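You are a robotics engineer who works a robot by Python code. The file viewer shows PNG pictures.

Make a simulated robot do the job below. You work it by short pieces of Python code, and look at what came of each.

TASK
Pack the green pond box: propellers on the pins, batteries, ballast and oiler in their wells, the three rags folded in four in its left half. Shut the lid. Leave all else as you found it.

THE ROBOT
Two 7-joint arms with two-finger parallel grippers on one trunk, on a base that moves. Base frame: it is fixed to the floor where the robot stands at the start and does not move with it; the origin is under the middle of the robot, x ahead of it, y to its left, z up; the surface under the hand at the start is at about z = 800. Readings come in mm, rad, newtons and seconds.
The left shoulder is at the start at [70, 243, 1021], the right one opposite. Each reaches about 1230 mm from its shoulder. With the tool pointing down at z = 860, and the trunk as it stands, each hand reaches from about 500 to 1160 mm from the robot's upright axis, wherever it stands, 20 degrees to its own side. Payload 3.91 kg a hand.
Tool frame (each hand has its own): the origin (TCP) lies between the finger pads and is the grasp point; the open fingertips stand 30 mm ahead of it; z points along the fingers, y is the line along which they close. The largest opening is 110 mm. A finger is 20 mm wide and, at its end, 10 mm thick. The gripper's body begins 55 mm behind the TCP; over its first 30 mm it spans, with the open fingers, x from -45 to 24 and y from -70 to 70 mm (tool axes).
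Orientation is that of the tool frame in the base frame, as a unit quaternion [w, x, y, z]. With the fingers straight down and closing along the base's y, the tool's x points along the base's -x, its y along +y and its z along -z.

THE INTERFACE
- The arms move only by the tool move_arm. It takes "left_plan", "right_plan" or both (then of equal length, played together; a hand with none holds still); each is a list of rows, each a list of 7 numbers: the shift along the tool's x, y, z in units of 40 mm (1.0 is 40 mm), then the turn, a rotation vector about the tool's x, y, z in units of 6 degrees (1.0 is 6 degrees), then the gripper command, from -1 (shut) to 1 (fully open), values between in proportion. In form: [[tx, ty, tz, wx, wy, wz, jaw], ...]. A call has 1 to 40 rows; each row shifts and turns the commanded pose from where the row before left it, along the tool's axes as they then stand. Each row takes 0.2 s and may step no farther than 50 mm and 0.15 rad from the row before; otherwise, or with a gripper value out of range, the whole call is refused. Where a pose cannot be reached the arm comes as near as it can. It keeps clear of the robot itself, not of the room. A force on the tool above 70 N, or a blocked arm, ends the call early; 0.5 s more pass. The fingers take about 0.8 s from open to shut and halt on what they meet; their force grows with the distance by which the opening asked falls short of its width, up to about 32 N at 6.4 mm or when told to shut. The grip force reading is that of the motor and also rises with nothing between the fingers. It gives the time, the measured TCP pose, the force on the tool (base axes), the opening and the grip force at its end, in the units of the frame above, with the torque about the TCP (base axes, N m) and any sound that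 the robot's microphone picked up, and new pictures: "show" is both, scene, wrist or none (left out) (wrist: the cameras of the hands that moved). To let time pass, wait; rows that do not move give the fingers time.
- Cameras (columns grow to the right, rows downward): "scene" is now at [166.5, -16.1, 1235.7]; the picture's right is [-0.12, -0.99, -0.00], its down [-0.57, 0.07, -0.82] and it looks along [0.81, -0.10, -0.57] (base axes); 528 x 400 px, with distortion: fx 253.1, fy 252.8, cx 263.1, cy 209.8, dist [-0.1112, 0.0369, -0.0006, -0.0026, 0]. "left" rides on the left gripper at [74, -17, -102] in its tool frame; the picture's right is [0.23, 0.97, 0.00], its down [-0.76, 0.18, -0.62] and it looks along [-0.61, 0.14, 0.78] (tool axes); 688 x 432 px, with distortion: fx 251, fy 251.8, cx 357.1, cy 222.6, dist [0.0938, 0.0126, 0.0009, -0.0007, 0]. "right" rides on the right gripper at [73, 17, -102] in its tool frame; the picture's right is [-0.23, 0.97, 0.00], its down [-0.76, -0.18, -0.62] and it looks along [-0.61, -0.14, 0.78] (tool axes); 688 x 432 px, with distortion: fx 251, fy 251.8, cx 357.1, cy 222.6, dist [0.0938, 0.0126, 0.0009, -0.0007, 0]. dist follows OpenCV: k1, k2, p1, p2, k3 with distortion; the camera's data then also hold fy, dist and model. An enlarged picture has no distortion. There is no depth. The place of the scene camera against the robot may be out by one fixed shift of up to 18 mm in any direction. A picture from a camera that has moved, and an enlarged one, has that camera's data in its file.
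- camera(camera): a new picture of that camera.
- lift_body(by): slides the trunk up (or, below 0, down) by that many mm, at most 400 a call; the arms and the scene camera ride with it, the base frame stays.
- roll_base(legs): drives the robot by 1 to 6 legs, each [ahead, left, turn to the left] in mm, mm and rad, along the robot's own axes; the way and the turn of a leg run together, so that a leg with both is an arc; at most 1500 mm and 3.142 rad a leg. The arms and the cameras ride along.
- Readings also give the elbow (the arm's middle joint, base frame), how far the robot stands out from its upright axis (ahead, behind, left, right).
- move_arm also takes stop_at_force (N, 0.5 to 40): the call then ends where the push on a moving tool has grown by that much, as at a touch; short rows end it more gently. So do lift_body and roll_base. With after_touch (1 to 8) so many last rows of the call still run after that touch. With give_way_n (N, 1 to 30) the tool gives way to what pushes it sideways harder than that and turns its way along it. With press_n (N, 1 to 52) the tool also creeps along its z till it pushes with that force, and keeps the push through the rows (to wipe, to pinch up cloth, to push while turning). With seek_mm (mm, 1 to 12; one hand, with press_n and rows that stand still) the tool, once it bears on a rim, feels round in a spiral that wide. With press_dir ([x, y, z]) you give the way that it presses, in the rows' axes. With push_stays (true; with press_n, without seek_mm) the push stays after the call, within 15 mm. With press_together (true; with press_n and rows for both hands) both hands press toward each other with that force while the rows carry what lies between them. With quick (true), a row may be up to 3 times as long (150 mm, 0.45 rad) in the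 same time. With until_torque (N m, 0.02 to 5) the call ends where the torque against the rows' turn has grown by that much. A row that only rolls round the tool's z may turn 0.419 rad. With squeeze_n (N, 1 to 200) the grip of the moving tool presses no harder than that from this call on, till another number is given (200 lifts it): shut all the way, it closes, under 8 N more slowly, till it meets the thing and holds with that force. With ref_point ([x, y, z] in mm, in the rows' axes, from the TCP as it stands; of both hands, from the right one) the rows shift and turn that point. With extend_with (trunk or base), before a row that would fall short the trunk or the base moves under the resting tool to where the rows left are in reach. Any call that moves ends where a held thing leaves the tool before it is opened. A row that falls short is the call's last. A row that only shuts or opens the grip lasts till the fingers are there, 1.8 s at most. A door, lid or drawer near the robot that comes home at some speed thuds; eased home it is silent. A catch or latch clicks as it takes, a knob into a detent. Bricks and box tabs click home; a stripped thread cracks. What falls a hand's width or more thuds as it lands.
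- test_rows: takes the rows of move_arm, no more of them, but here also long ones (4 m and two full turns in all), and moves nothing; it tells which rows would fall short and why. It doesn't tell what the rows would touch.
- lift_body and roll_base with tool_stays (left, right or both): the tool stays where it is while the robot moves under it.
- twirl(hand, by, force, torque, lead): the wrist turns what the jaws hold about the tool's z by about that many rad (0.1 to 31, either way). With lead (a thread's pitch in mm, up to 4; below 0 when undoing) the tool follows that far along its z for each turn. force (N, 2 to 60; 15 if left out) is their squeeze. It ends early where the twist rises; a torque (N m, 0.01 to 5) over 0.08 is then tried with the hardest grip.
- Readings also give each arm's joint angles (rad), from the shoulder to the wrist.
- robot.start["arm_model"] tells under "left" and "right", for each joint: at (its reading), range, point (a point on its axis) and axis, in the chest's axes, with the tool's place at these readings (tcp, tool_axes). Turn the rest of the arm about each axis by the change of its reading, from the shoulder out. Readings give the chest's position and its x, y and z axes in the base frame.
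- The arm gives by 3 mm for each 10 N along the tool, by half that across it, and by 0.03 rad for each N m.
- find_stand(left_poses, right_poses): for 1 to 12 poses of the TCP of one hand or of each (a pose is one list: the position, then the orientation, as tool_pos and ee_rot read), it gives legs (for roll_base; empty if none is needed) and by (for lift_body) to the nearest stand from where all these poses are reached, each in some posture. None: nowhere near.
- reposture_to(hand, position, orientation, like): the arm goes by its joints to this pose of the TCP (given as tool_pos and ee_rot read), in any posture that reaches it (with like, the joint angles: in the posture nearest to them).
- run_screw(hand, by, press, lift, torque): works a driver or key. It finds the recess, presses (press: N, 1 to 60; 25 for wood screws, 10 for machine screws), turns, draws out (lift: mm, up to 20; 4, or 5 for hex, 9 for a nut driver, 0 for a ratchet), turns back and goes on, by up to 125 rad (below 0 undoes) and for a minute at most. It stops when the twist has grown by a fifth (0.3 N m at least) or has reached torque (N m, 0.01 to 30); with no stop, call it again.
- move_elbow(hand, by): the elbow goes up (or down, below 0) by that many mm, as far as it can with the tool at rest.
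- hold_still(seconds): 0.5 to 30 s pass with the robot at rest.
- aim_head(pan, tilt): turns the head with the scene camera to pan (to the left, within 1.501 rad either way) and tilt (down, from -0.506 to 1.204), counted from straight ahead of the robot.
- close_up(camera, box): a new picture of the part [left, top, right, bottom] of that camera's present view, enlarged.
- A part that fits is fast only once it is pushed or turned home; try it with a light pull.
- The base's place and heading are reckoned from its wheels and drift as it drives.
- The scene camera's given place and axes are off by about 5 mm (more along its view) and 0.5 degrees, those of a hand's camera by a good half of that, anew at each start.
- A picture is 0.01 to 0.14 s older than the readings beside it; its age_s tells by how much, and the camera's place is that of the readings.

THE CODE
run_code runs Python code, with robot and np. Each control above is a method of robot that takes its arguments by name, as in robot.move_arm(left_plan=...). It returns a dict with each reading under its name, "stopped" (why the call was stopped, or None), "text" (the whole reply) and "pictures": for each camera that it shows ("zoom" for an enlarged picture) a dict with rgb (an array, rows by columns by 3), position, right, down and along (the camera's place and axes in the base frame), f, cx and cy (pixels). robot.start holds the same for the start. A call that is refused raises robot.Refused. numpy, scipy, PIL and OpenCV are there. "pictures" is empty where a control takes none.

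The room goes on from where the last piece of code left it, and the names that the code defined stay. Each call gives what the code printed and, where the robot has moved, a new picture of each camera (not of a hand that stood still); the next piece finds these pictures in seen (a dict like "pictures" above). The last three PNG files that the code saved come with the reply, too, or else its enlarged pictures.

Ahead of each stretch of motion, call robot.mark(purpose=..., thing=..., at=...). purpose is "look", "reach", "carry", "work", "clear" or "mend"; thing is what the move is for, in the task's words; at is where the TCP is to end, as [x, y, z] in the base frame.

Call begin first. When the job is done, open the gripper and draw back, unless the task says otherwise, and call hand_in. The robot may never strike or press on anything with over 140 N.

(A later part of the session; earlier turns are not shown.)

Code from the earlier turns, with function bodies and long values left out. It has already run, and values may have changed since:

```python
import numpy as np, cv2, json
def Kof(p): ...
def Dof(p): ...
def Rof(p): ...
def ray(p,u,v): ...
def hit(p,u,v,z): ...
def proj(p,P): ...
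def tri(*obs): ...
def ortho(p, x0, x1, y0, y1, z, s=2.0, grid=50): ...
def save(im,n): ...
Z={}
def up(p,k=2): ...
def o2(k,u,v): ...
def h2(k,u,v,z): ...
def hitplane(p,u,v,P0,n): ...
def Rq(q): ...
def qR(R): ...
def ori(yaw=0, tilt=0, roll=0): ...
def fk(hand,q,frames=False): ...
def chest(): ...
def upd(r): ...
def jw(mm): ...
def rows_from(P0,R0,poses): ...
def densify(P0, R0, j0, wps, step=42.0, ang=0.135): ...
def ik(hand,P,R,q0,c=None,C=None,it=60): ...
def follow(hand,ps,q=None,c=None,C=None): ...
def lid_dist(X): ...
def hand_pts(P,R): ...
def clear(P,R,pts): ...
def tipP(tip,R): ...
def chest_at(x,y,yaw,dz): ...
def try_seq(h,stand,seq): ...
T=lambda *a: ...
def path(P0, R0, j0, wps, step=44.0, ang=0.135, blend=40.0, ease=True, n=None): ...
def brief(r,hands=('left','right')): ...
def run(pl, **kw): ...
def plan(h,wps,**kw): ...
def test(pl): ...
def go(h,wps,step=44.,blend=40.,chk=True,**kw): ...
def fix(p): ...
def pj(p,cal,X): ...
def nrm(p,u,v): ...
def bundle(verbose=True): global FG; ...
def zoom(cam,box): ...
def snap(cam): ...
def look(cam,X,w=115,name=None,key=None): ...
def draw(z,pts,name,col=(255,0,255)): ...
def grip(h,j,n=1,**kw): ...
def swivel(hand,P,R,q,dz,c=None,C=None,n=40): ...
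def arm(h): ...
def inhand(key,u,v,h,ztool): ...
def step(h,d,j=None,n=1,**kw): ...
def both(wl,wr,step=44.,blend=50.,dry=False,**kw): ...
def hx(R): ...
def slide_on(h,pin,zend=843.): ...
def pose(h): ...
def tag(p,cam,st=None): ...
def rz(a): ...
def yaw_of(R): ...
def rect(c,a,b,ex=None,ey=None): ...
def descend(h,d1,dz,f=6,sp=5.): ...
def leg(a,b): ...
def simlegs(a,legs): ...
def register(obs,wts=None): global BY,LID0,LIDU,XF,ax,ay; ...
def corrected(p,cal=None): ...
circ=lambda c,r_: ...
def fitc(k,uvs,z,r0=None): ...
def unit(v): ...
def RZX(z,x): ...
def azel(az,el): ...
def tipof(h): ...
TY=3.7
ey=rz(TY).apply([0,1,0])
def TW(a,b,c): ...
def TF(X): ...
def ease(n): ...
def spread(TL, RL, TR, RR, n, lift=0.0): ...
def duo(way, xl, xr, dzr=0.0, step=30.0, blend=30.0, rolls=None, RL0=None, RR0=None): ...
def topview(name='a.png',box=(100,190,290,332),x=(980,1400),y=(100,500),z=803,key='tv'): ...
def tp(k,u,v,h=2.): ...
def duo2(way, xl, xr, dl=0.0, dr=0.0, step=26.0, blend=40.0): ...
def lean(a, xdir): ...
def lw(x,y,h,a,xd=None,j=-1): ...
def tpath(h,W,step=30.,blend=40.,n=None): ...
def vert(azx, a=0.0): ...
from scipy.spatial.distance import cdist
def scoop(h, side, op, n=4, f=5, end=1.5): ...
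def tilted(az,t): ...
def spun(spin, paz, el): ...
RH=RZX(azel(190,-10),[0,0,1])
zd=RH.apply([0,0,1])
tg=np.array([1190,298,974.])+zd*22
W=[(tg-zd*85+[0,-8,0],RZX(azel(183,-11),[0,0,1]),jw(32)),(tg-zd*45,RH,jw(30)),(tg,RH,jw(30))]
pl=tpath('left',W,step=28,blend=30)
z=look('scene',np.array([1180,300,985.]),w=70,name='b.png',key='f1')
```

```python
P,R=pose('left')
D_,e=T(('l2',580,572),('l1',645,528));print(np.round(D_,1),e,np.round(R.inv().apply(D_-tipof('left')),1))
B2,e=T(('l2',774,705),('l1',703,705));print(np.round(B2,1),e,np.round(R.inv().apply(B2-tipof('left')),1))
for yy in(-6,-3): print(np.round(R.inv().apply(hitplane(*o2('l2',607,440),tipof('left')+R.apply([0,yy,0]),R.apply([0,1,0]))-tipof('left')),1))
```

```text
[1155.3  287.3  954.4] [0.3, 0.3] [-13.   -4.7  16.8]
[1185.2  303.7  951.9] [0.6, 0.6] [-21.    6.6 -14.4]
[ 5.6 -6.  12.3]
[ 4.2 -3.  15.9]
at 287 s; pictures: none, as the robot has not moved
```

```python
robot.mark(purpose='reach',thing='blue rag',at=[float(v) for v in pose('left')[0]])
r=grip('left',-1)
RL=ori(TY,0);RR=ori(TY+180,0)
def spread2(TL,RL,TR,fR,n,dmid=None):
    out=spread(TL,RL,TR,fR(1.),n);L,Rr=[],[]
    for s,(Pl,Rl,jl),(Pr,Rr0,jr) in zip(ease(n),out['left'],out['right']):
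        tl,tr=Pl+Rl.apply([0,0,30]),Pr+Rr0.apply([0,0,30])
        if dmid: 
            m=(tl+tr)/2;d=tl-tr;d=unit(d)*(np.linalg.norm(d)-dmid*np.sin(np.pi*s**.6));tl,tr=m+d/2,m-d/2
        Rn=fR(s);L.append((tipP(tl,Rl),Rl,jl));Rr.append((tipP(tr,Rn),Rn,jr))
    return {'left':L,'right':Rr}
fR=lambda s: spun(230+(TY-230)*s,-32-25*s,-28-62*min(1,s*1.25)+1e-4)
for xl in(-50,-80,-110):
    pl=spread2(TW(xl,10,325),RL,TW(xl-225,10,325),fR,34,dmid=20)
    test(pl);a=follow('left',pl['left']);b=follow('right',pl['right'])
    print(xl,np.round(a[-1][0],2),np.round(b[-1][0],2),max(x[1] for x in a+b))
    print(max((pl['right'][i][1].inv()*pl['right'][i+1][1]).magnitude() for i in range(33)),min(cdist(hand_pts(*x[:2]),hand_pts(*y[:2])).min() for x,y in zip(pl['left'],pl['right'])))
```

```text
t=287.2 stop=None
 left P=[1198.4, 300.9, 974.6] open=2.0 grip=31.7 F=[0.7, 0.1, -0.2] q=[0.379, 0.955, -0.754, 2.14, -1.031, 0.646, -1.201] elbow=[1721.0, 706.0, 995.0] left joints allow a turn about the tool's z of: [1.92, -5.934]
34 rows: every row is in reach
-50 [ 1.3  0.9 -1.1  2.5 -1.5  1.9 -0. ] [ 2.7  0.2 -2.5  2.4 -0.8  0.5 -0.3] 8.668564366917947e-05
0.12963494325342667 25.000106767435085
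34 rows: every row is in reach
-80 [ 1.3  0.8 -1.1  2.5 -1.5  1.9  0. ] [ 2.7  0.2 -2.6  2.5 -0.9  0.6 -0.3] 3.8679327079855876e-05
0.12963494325342667 25.000106767435312
34 rows: every row is in reach
-110 [ 1.3  0.8 -1.2  2.5 -1.5  1.9  0.1] [ 2.6  0.4 -2.6  2.5 -1.   0.7 -0.2] 6.0399425808237434e-05
0.12963494325342667 25.000106767435312
at 288 s; pictures: scene, left
```

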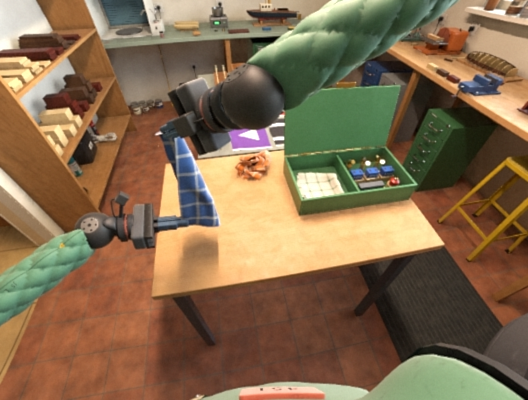

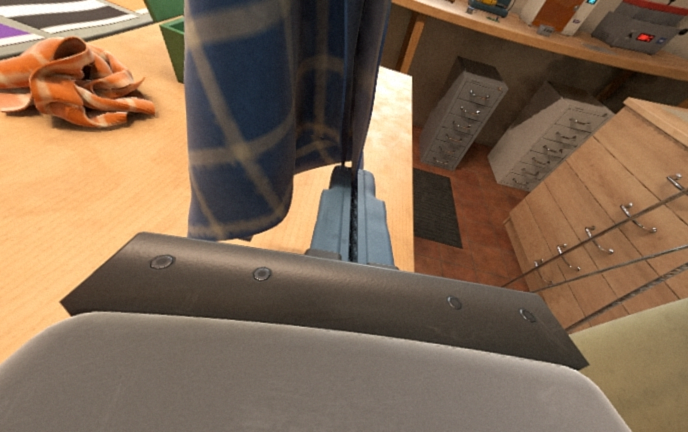

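```python
RL=ori(TY,12);RR=ori(TY+180,0)
pl=spread2(TW(-65,2,315),RL,TW(-290,2,315),fR,34,dmid=20)
robot.mark(purpose='work',thing='blue rag',at=[float(v) for v in pl['left'][-1][0]])
if test(pl): r=run(pl)
z=look('scene',TW(-178,0,190),w=260,name='a.png',key='f1')
s=snap('left');save(up(s),'b.png');Z['l1']=s
s=snap('right');save(up(s),'c.png');Z['r1']=s
```

```text
34 rows: every row is in reach
t=295.5 stop=None
 left P=[1242.4, 418.0, 1145.1] open=2.0 grip=32.3 F=[0.2, 0.1, -0.1] q=[1.159, 0.983, -1.0, 2.519, -1.508, 1.677, -0.101] elbow=[1740.0, 549.0, 1181.0]
 right P=[1011.0, 399.3, 1146.0] open=2.0 grip=23.7 F=[0.5, -0.2, 0.4] q=[2.356, 0.503, -2.241, 2.443, -1.243, 0.946, 0.042] elbow=[595.0, 401.0, 1622.0] left joints allow a turn about the tool's z of: [2.793, -3.142] right joints allow a turn about the tool's z of: [3.316, -3.142]
at 296 s; pictures: scene, right, left, a.png, b.png, c.png
```

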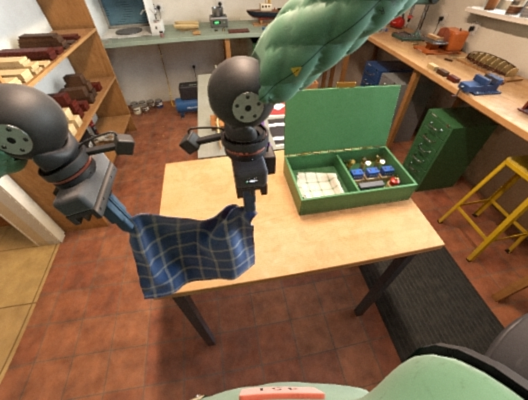

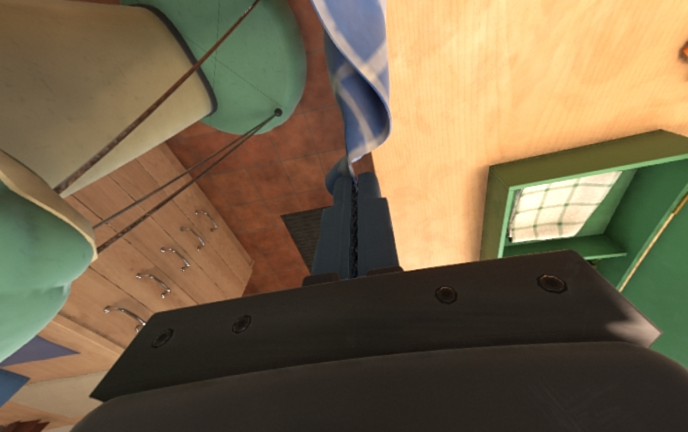

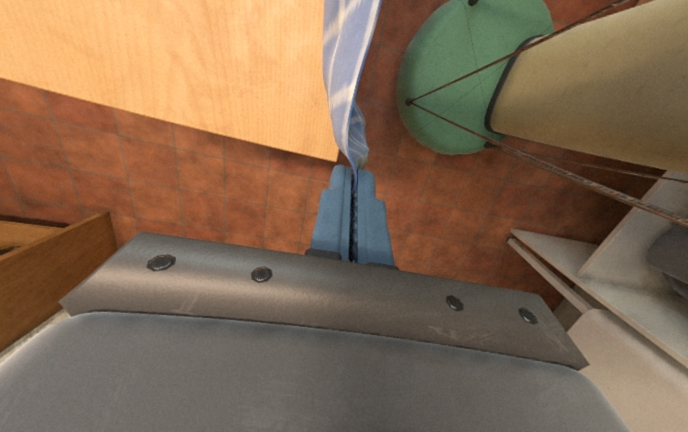

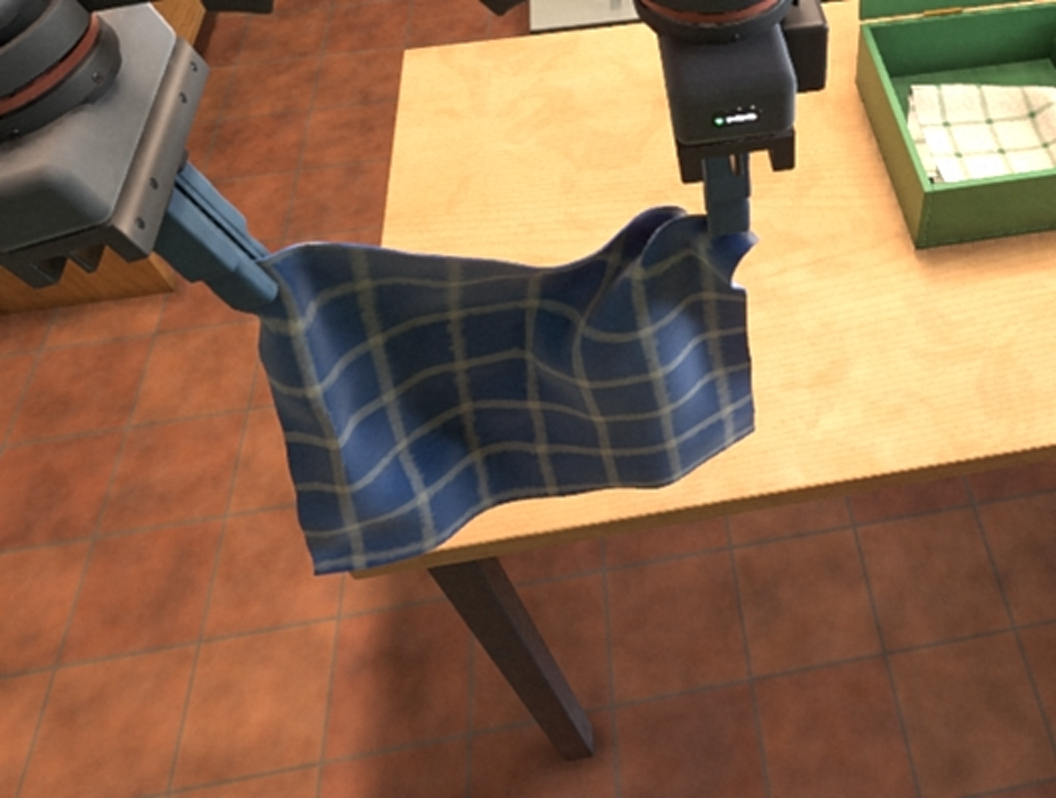

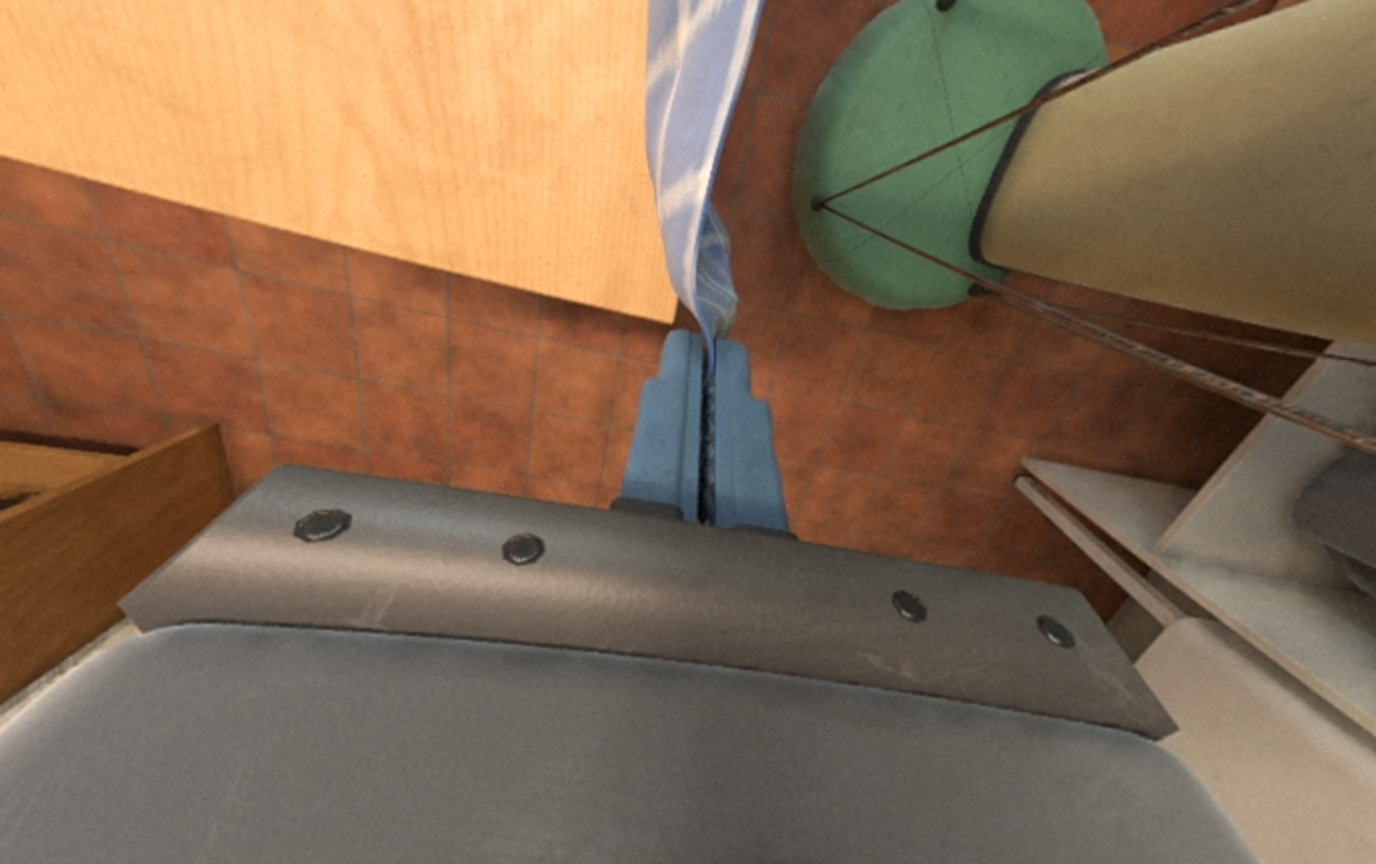

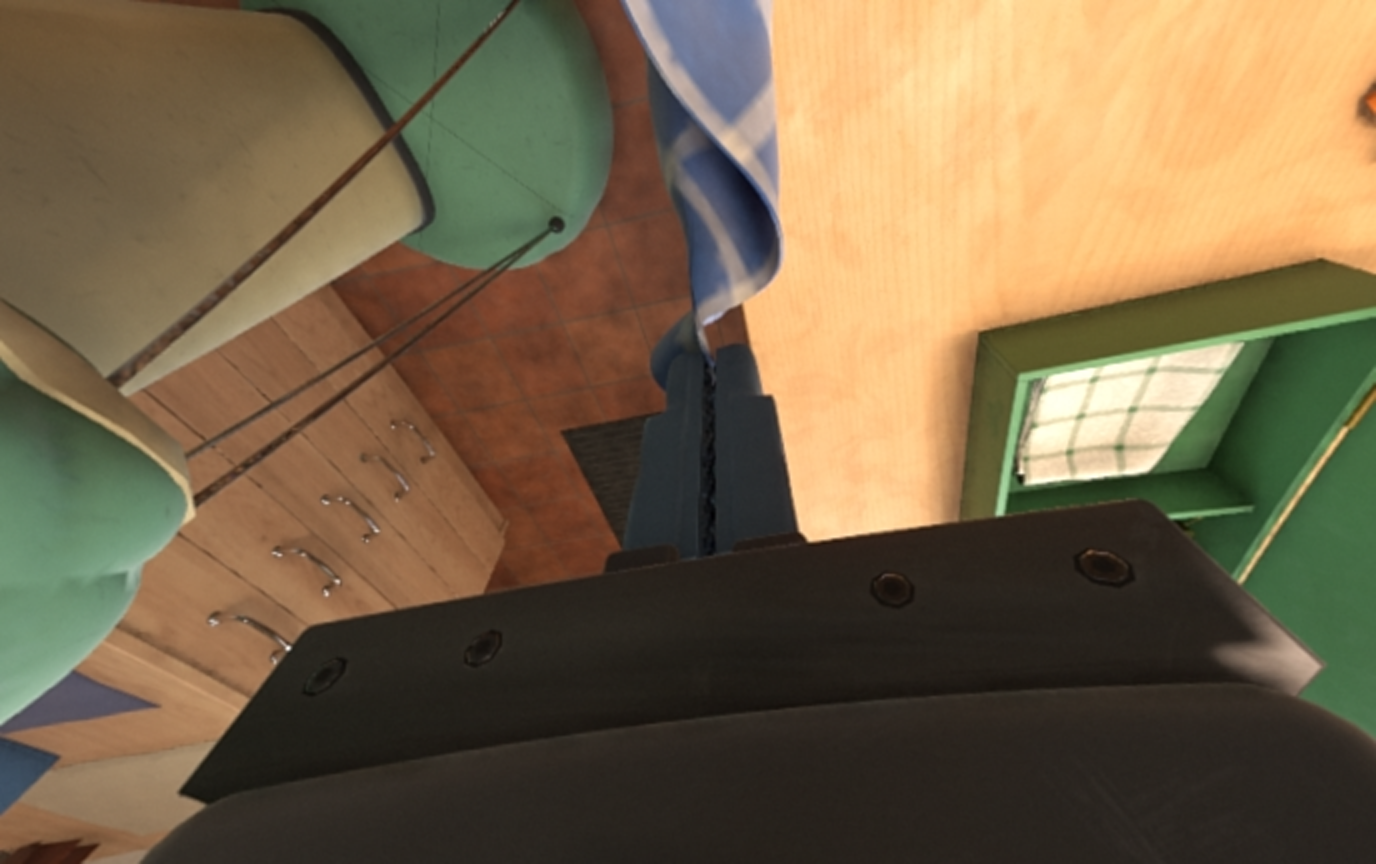

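```python
XL,XR=-62,-329
pl=duo([(18,305),(26,280),(24,225)],XL,XR,0,rolls=[6,10,12],step=24)
robot.mark(purpose='work',thing='blue rag',at=[float(v) for v in pl['left'][-1][0]])
for h in pl: print([np.round(TF(P+R.apply([0,0,30]))) for P,R,j in pl[h]])
if test(pl): r=run(pl)
z=look('scene',TW(-195,20,110),w=220,name='a.png',key='f1')
s=snap('right');save(up(s),'c.png');Z['r1']=s
```

```text
[array([-64.,  11., 310.]), array([-62.,  22., 294.]), array([-62.,  25., 274.]), array([-62.,  25., 255.]), array([-62.,  24., 235.]), array([-62.,  24., 225.])]
[array([-302.,    6.,  312.]), array([-323.,   16.,  305.]), array([-329.,   24.,  285.]), array([-329.,   25.,  261.]), array([-329.,   24.,  237.]), array([-329.,   24.,  225.])]
6 rows: every row is in reach
t=298.2 stop=None
 left P=[1245.8, 433.0, 1055.1] open=2.0 grip=31.9 F=[-0.1, 0.3, -0.1] q=[1.011, 1.007, -1.091, 2.47, -1.529, 1.628, -0.164] elbow=[1744.0, 578.0, 1140.0]
 right P=[972.4, 414.1, 1054.9] open=2.0 grip=23.3 F=[0.4, 0.3, 0.1] q=[2.072, 0.632, -2.227, 2.431, -1.323, 1.038, -0.003] elbow=[538.0, 348.0, 1492.0] left joints allow a turn about the tool's z of: [2.793, -3.142] right joints allow a turn about the tool's z of: [3.142, -2.967]
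at 299 s; pictures: scene, right, left, a.png, c.png
```

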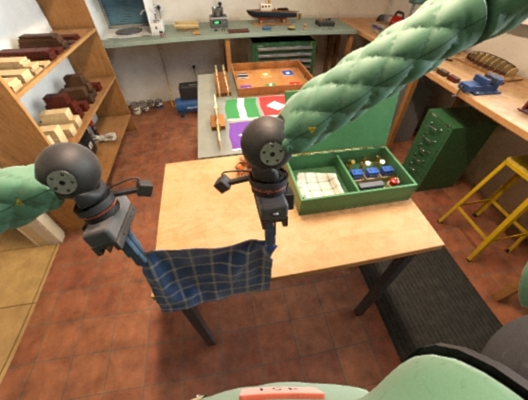

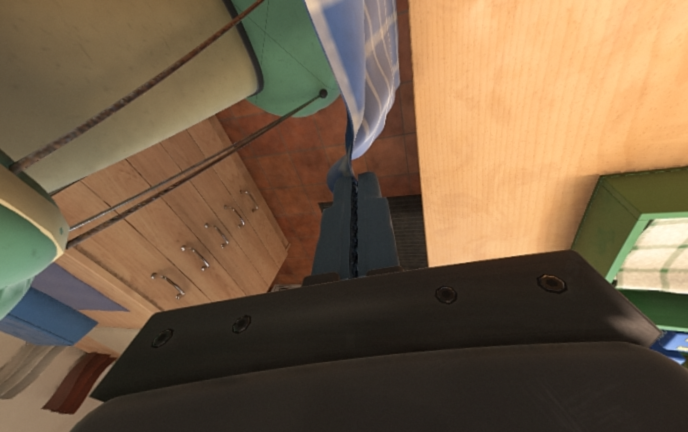

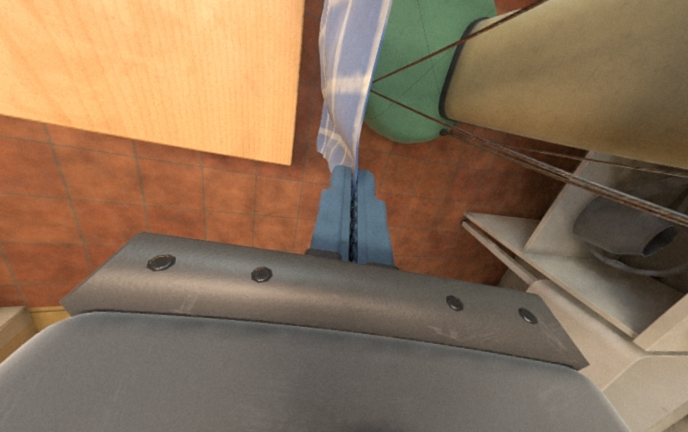

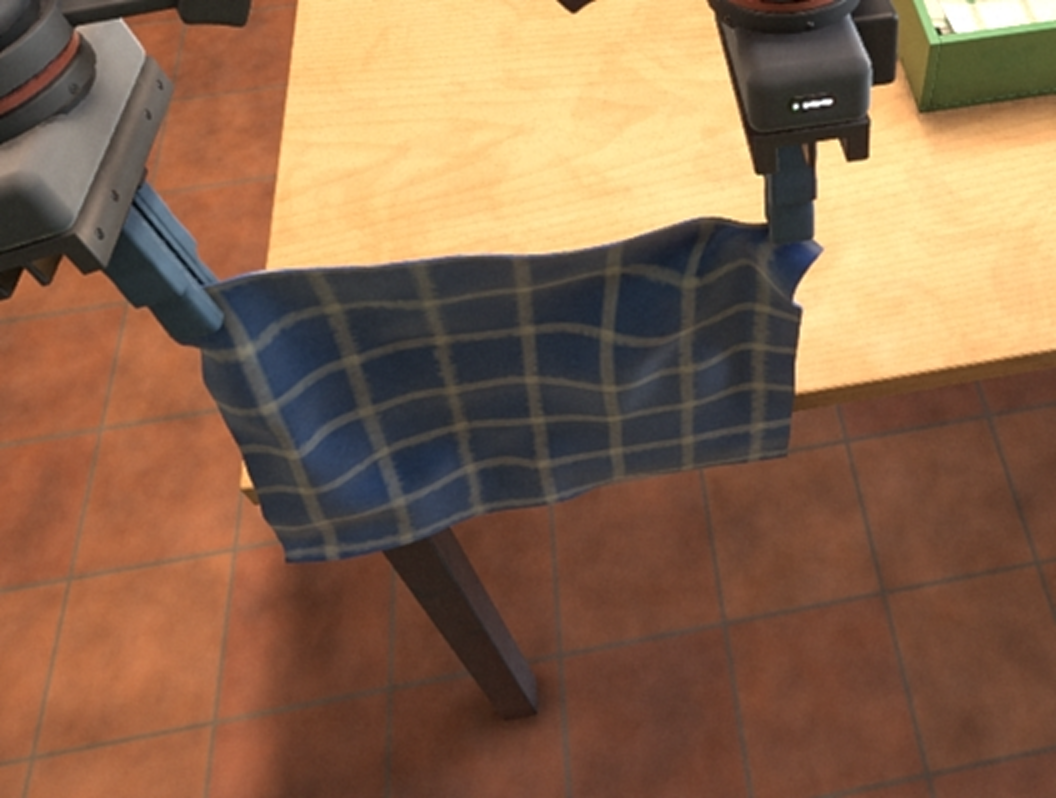

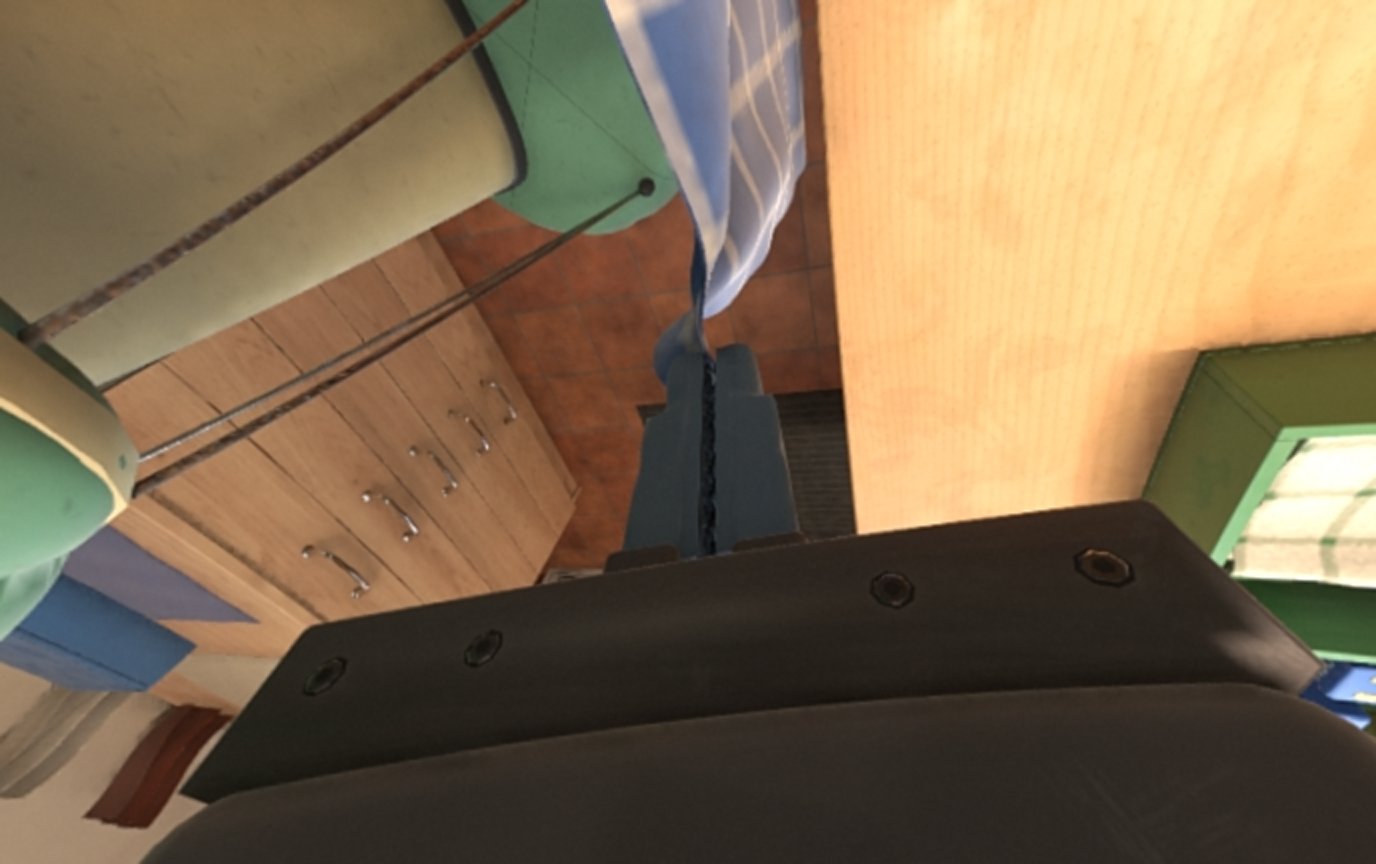

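```python
for uv in[(287,561),(787,455),(548,502)]: print(np.round(TF(hitplane(*o2('f1',*uv),TW(0,24,0),ey)),1))
XL,XR=-59,-333
pl=duo([(-60,178),(-190,112)],XL,XR,0,rolls=[14,8],step=26)
robot.mark(purpose='work',thing='blue rag',at=[float(v) for v in pl['left'][-1][0]])
if test(pl): r=run(pl)
z=look('scene',TW(-195,-80,30),w=180,name='a.png',key='f1')
s=snap('right');save(up(s),'c.png');Z['r1']=s
s=snap('left');save(up(s),'b.png');Z['l1']=s
```

```text
[ -9.3  24.  -62. ]
[-331.4   24.   -35. ]
[-176.4   24.   -42.3]
11 rows: every row is in reach
t=302.4 stop=None
 left P=[1261.8, 221.6, 941.1] open=2.0 grip=31.6 F=[-0.2, 0.4, 0.1] q=[0.986, 0.843, -1.162, 1.984, -1.71, 1.56, -0.524] elbow=[1690.0, 522.0, 1094.0]
 right P=[982.7, 202.7, 941.8] open=2.0 grip=23.6 F=[0.6, -0.1, 0.5] q=[1.831, 0.579, -2.215, 1.965, -1.398, 1.063, -0.321] elbow=[567.0, 300.0, 1394.0] left joints allow a turn about the tool's z of: [2.443, -3.491] right joints allow a turn about the tool's z of: [3.491, -2.618]
at 303 s; pictures: scene, right, left, a.png, c.png, b.png
```

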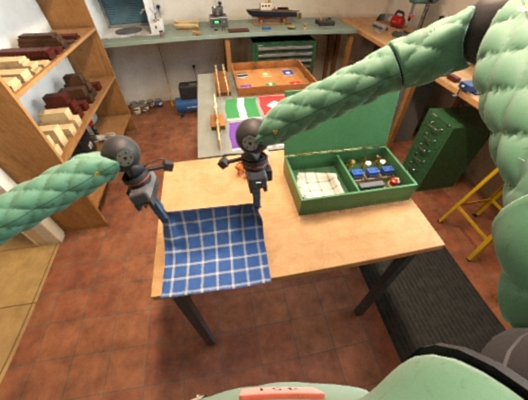

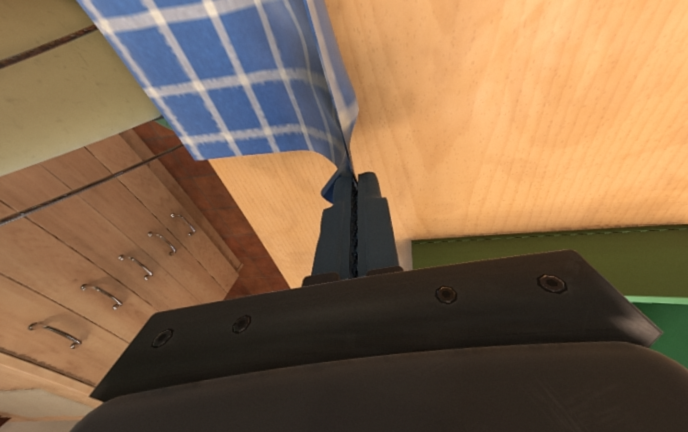

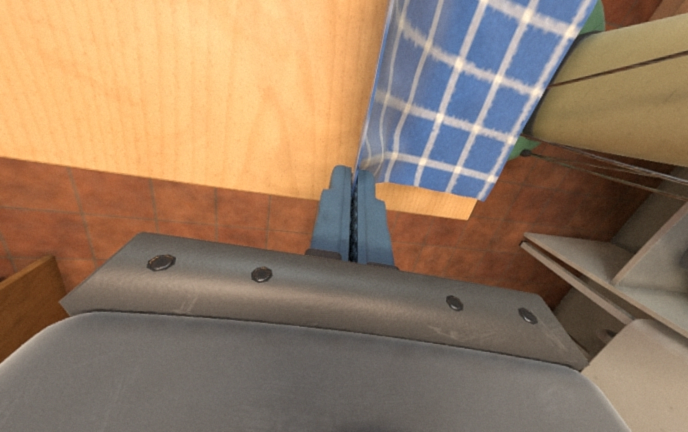

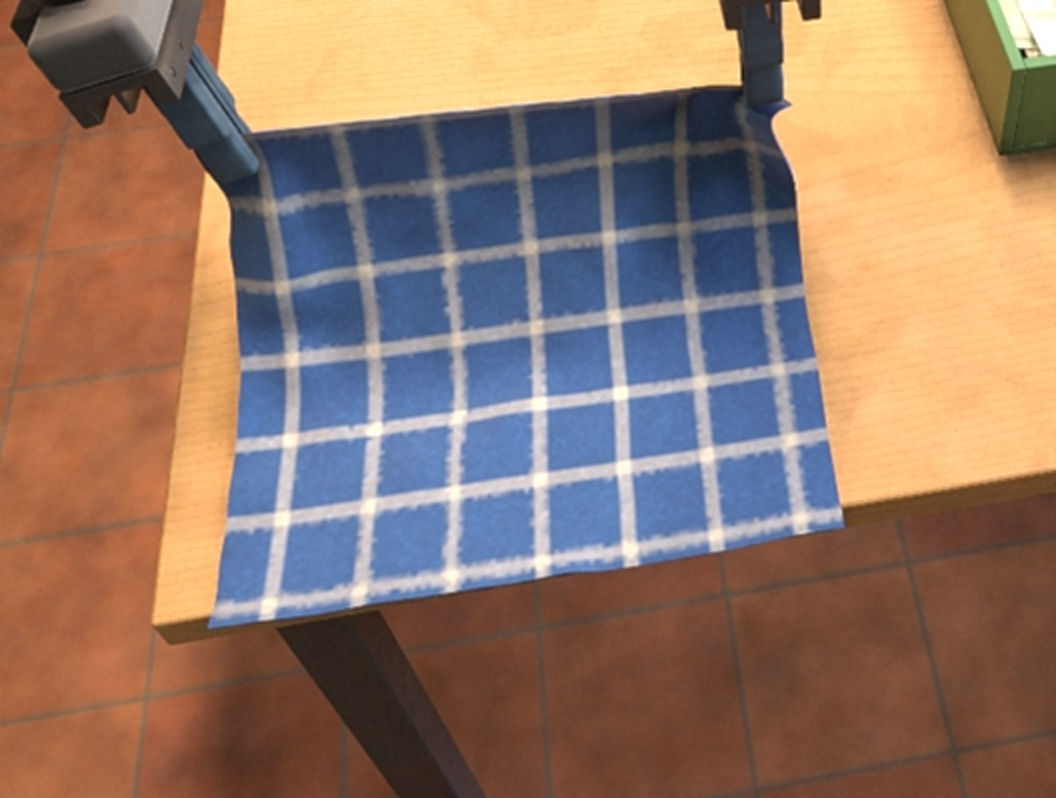

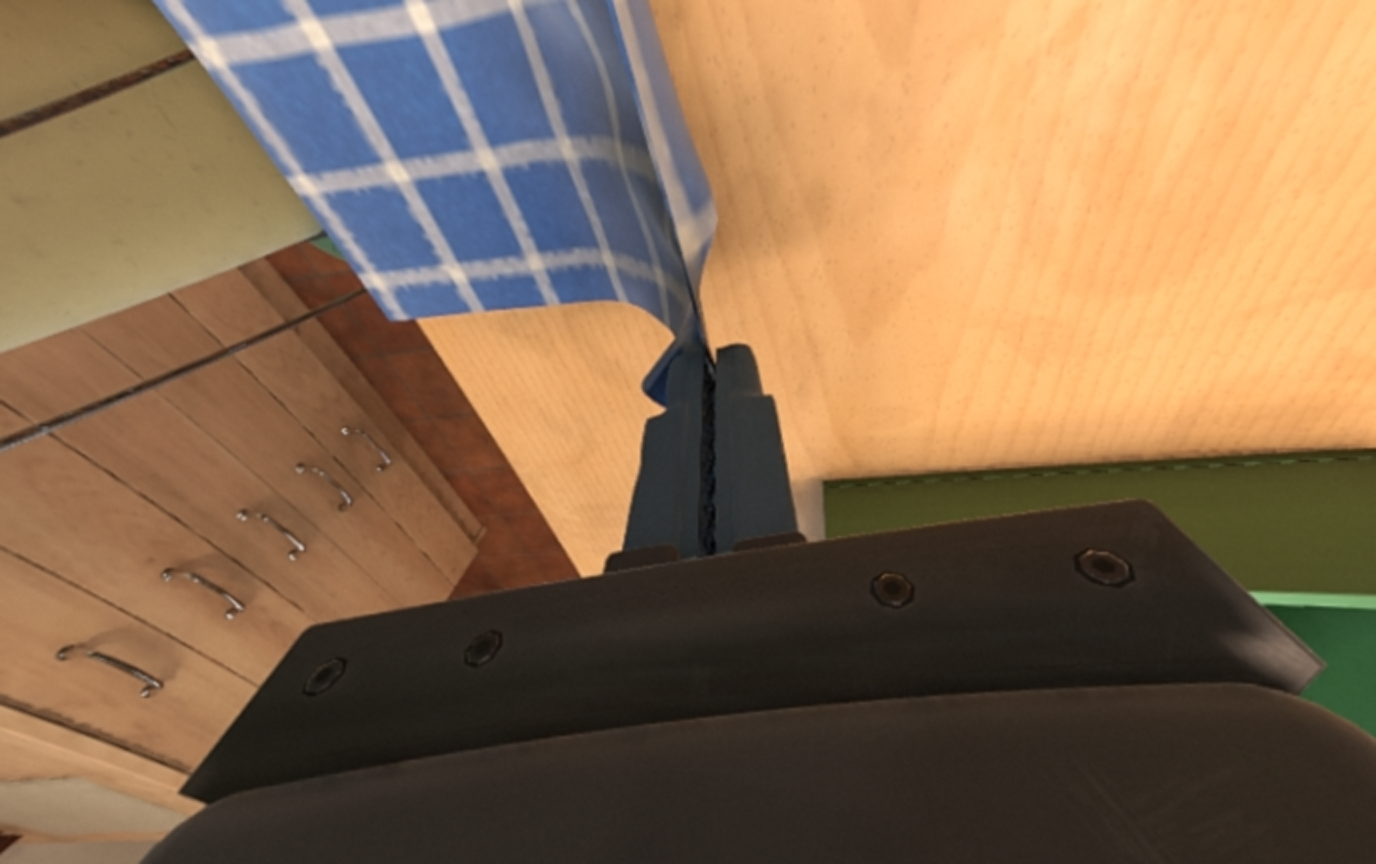

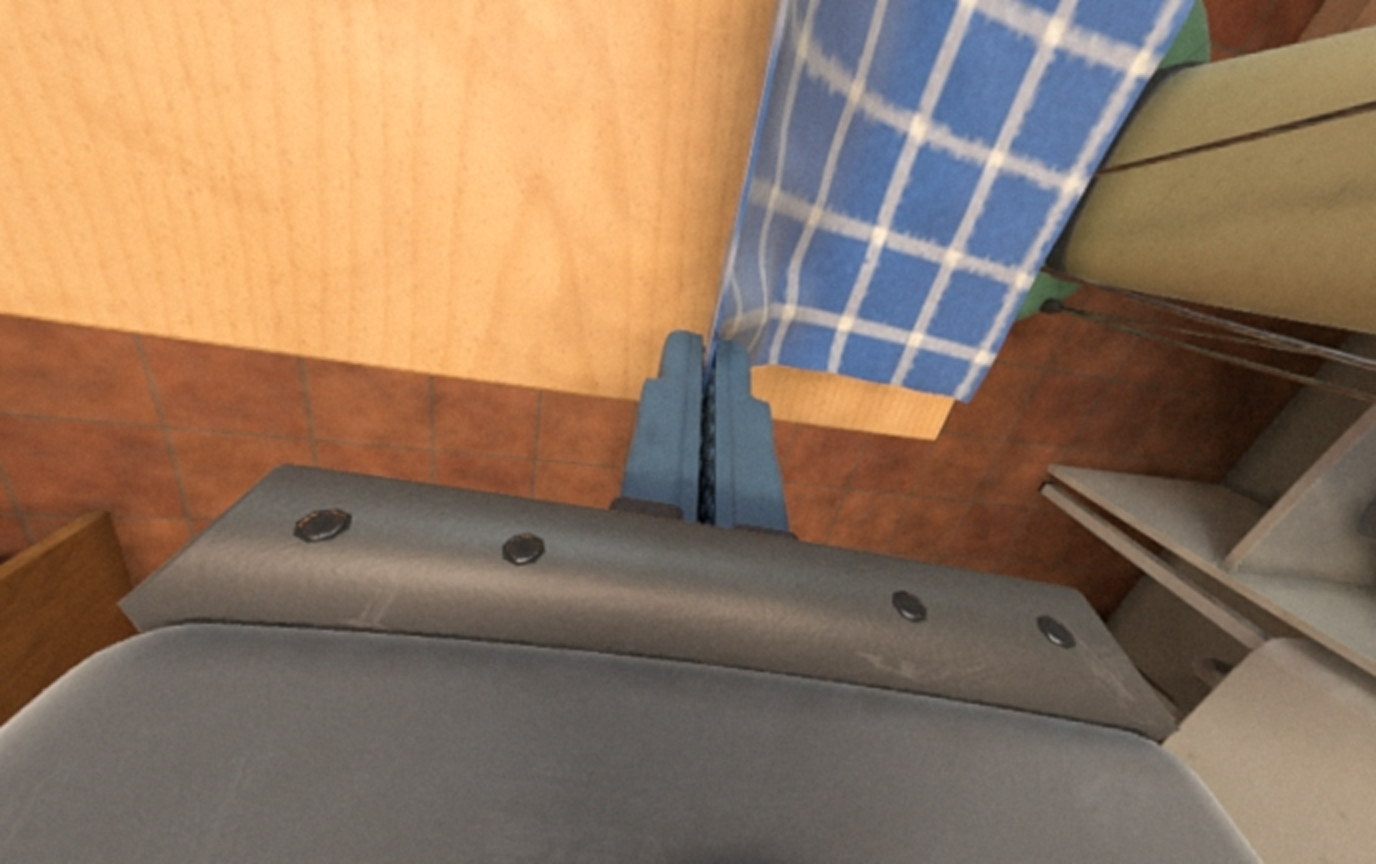

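```python
for uv in[(208,629),(844,527),(268,608),(798,522),(282,518),(792,441),(290,440),(778,371),(541,562),(541,481),(540,404)]: print(uv,np.round(tp('f1',*uv,1),1))
print(np.round(TF(tipof('left')),1),np.round(TF(tipof('right')),1))
for uv in[(265,135),(336,125),(518,110),(680,90),(790,104)]: print(uv,np.round(TF(hitplane(*o2('f1',*uv),TW(0,-191,0),ey)),1))
```

```text
(208, 629) [-25.9   7.4   1. ]
(844, 527) [-338.5   11.4    1. ]
(268, 608) [-53.8   2.    1. ]
(798, 522) [-316.1    4.6    1. ]
(282, 518) [-57.8 -44.8   1. ]
(792, 441) [-321.1  -40.8    1. ]
(290, 440) [-59.5 -89.3   1. ]
(778, 371) [-321.   -84.1    1. ]
(541, 562) [-186.3    2.4    1. ]
(541, 481) [-189.   -41.7    1. ]
(540, 404) [-191.2  -87.1    1. ]
[ -59.5 -190.1  111.1] [-332.3 -189.3  111.1]
(265, 135) [ -76.1 -191.   129.3]
(336, 125) [-111.5 -191.   129.6]
(518, 110) [-203.  -191.   122.5]
(680, 90) [-288.3 -191.   121.1]
(790, 104) [-347.4 -191.    97.9]
at 303 s; pictures: none, as the robot has not moved
```

```python
XL,XR=-46,-320
pl=duo([(-222,112),(-170,132),(-105,112)],XL,XR,-4,rolls=[6,-4,-18],step=24,blend=12)
robot.mark(purpose='work',thing='blue rag',at=[float(v) for v in pl['left'][-1][0]])
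if test(pl): r=run(pl)
z=look('scene',TW(-185,-80,30),w=180,name='a.png',key='f1')
s=snap('right');save(up(s),'c.png');Z['r1']=s
s=snap('left');save(up(s),'b.png');Z['l1']=s
```

```text
8 rows: every row is in reach
t=304.8 stop=None
 left P=[1268.2, 320.5, 940.7] open=2.0 grip=32.0 F=[0.1, 0.1, -0.1] q=[0.855, 1.031, -1.19, 2.367, -2.224, 1.339, -0.346] elbow=[1748.0, 615.0, 1102.0]
 right P=[988.4, 300.4, 937.8] open=2.0 grip=23.5 F=[0.3, -0.2, 0.2] q=[1.763, 0.625, -2.194, 2.327, -2.162, 1.175, 0.307] elbow=[546.0, 305.0, 1359.0] left joints allow a turn about the tool's z of: [2.793, -4.014] right joints allow a turn about the tool's z of: [3.491, -3.491]
at 305 s; pictures: scene, right, left, a.png, c.png, b.png
```

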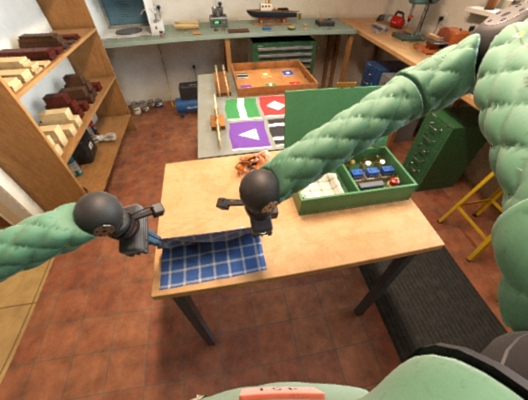

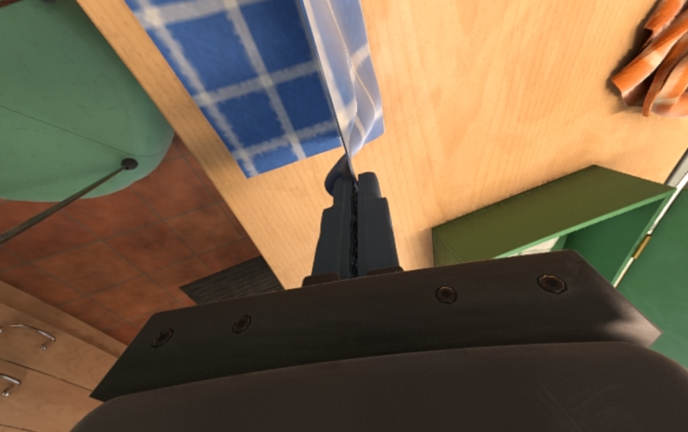

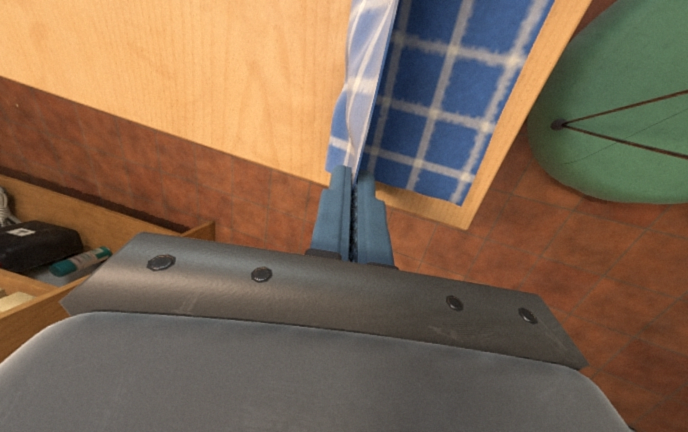

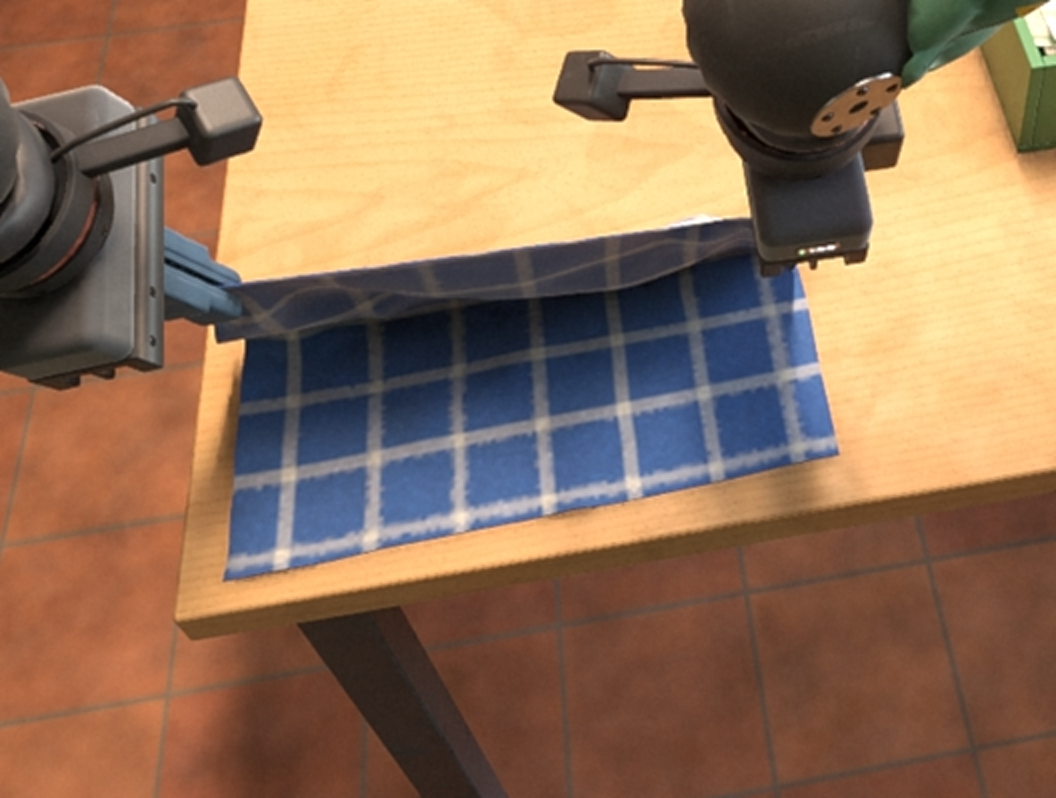

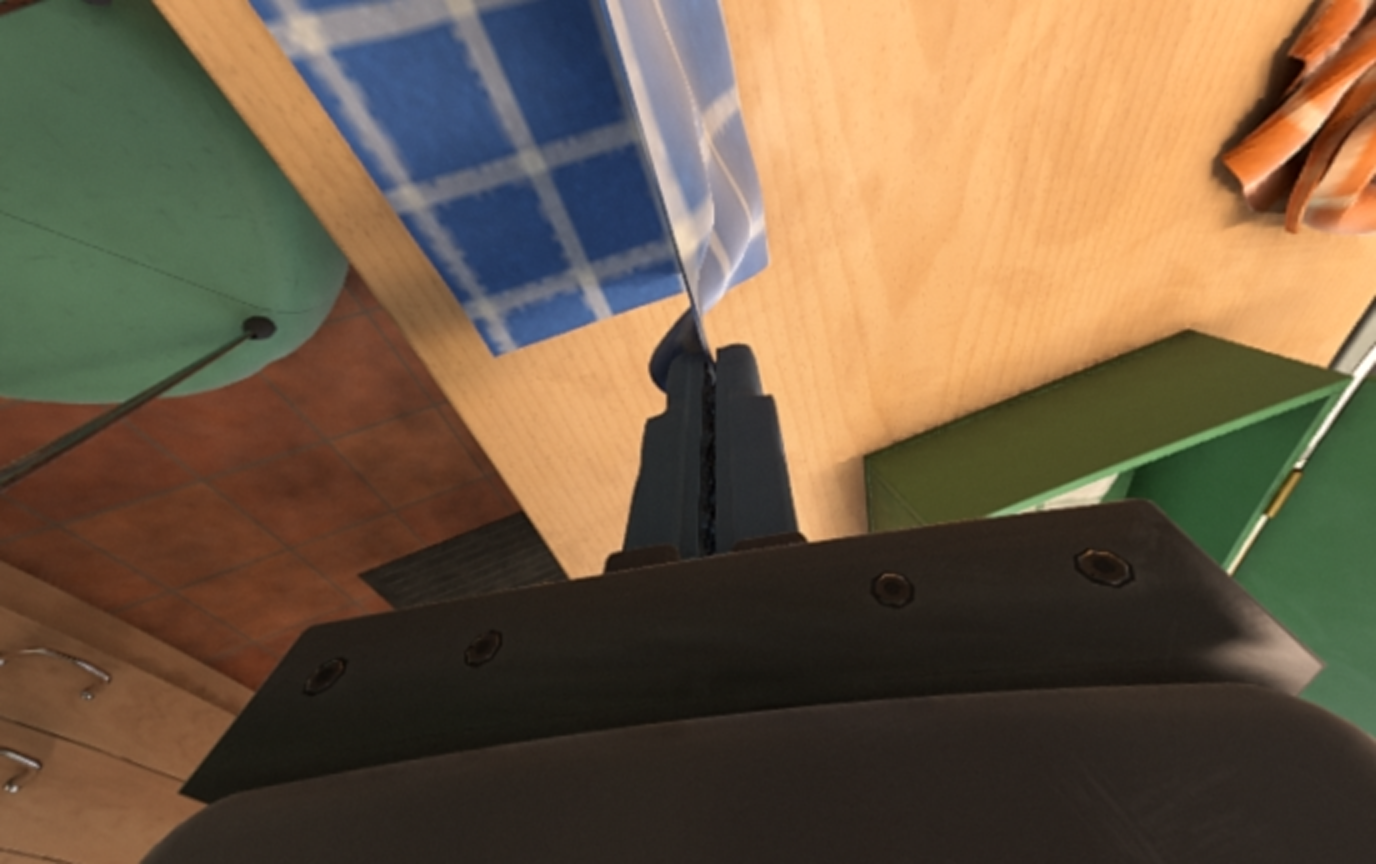

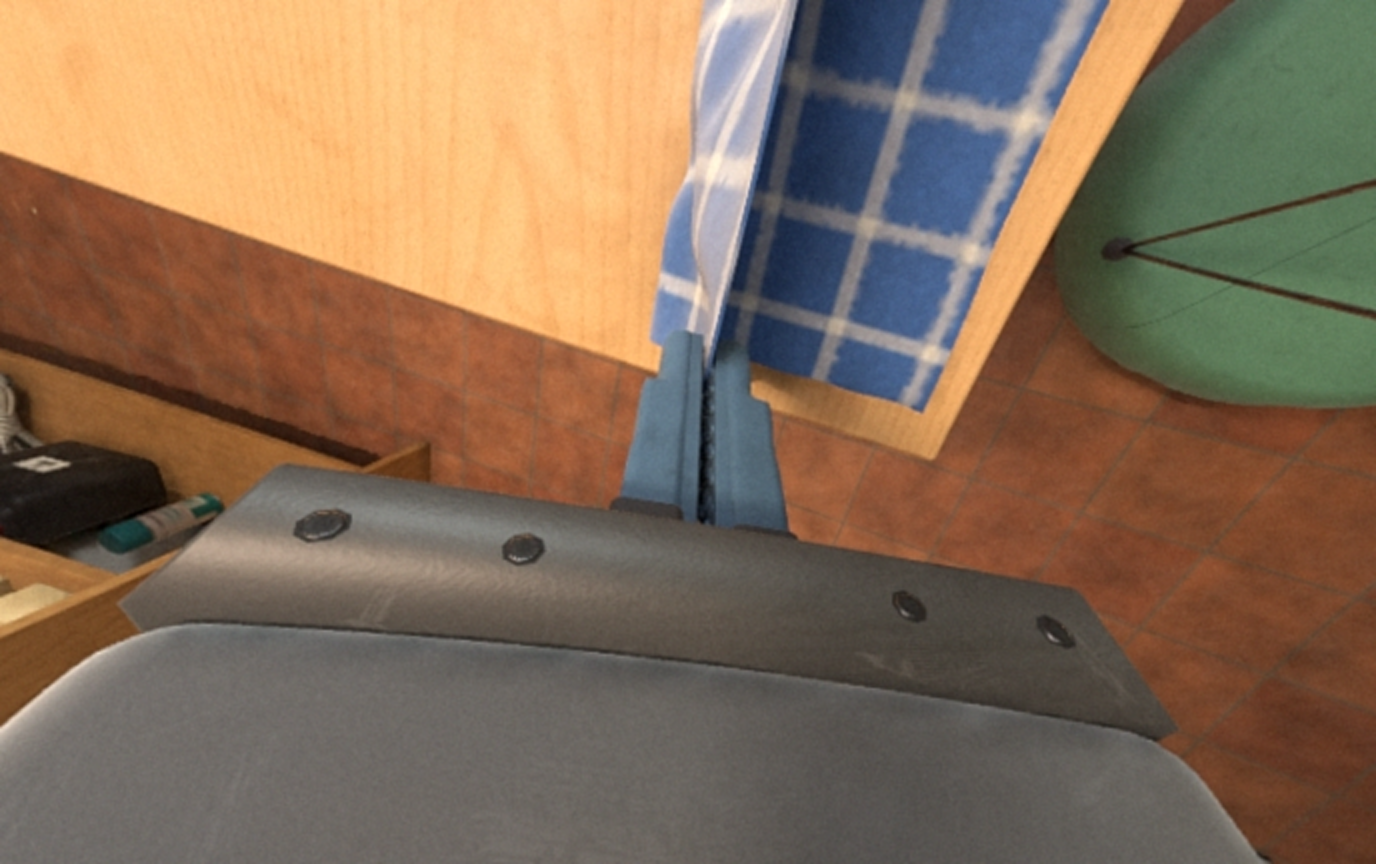

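```python
print(np.round(tp('f1',223,580,1),1),np.round(tp('l1',923,412,1),1),np.round(tp('f1',839,455,1),1),np.round(tp('r1',495,357,1),1))
for uv in[(282,560),(371,541),(548,506),(715,470),(797,454),(293,402),(778,315)]: print(uv,np.round(tp('f1',*uv,1),1))
for uv in[(335,275),(425,262),(520,250),(612,237),(700,225)]: print(uv,np.round(TF(hitplane(*o2('f1',*uv),TW(0,-100,0),ey)),1))
print(np.round(TF(tipof('left')),1),np.round(TF(tipof('right')),1))
```

```text
[-20.7 -16.3   1. ] [-21.7 -16.5   1. ] [-333.5  -28.2    1. ] [-333.8  -28.     1. ]
(282, 560) [-48.7 -21.6   1. ]
(371, 541) [-92.3 -23.8   1. ]
(548, 506) [-181.2  -26.8    1. ]
(715, 470) [-268.2  -31.4    1. ]
(797, 454) [-311.8  -32.7    1. ]
(293, 402) [ -48.6 -112.4    1. ]
(778, 315) [-315.9 -120.1    1. ]
(335, 275) [-102.7 -100.   124.1]
(425, 262) [-144.8 -100.   124. ]
(520, 250) [-189.6 -100.   122.6]
(612, 237) [-233.9 -100.   122.2]
(700, 225) [-276.9 -100.   121.6]
[ -46.6 -105.1  111.8] [-320.5 -105.7  108.3]
at 305 s; pictures: none, as the robot has not moved
```

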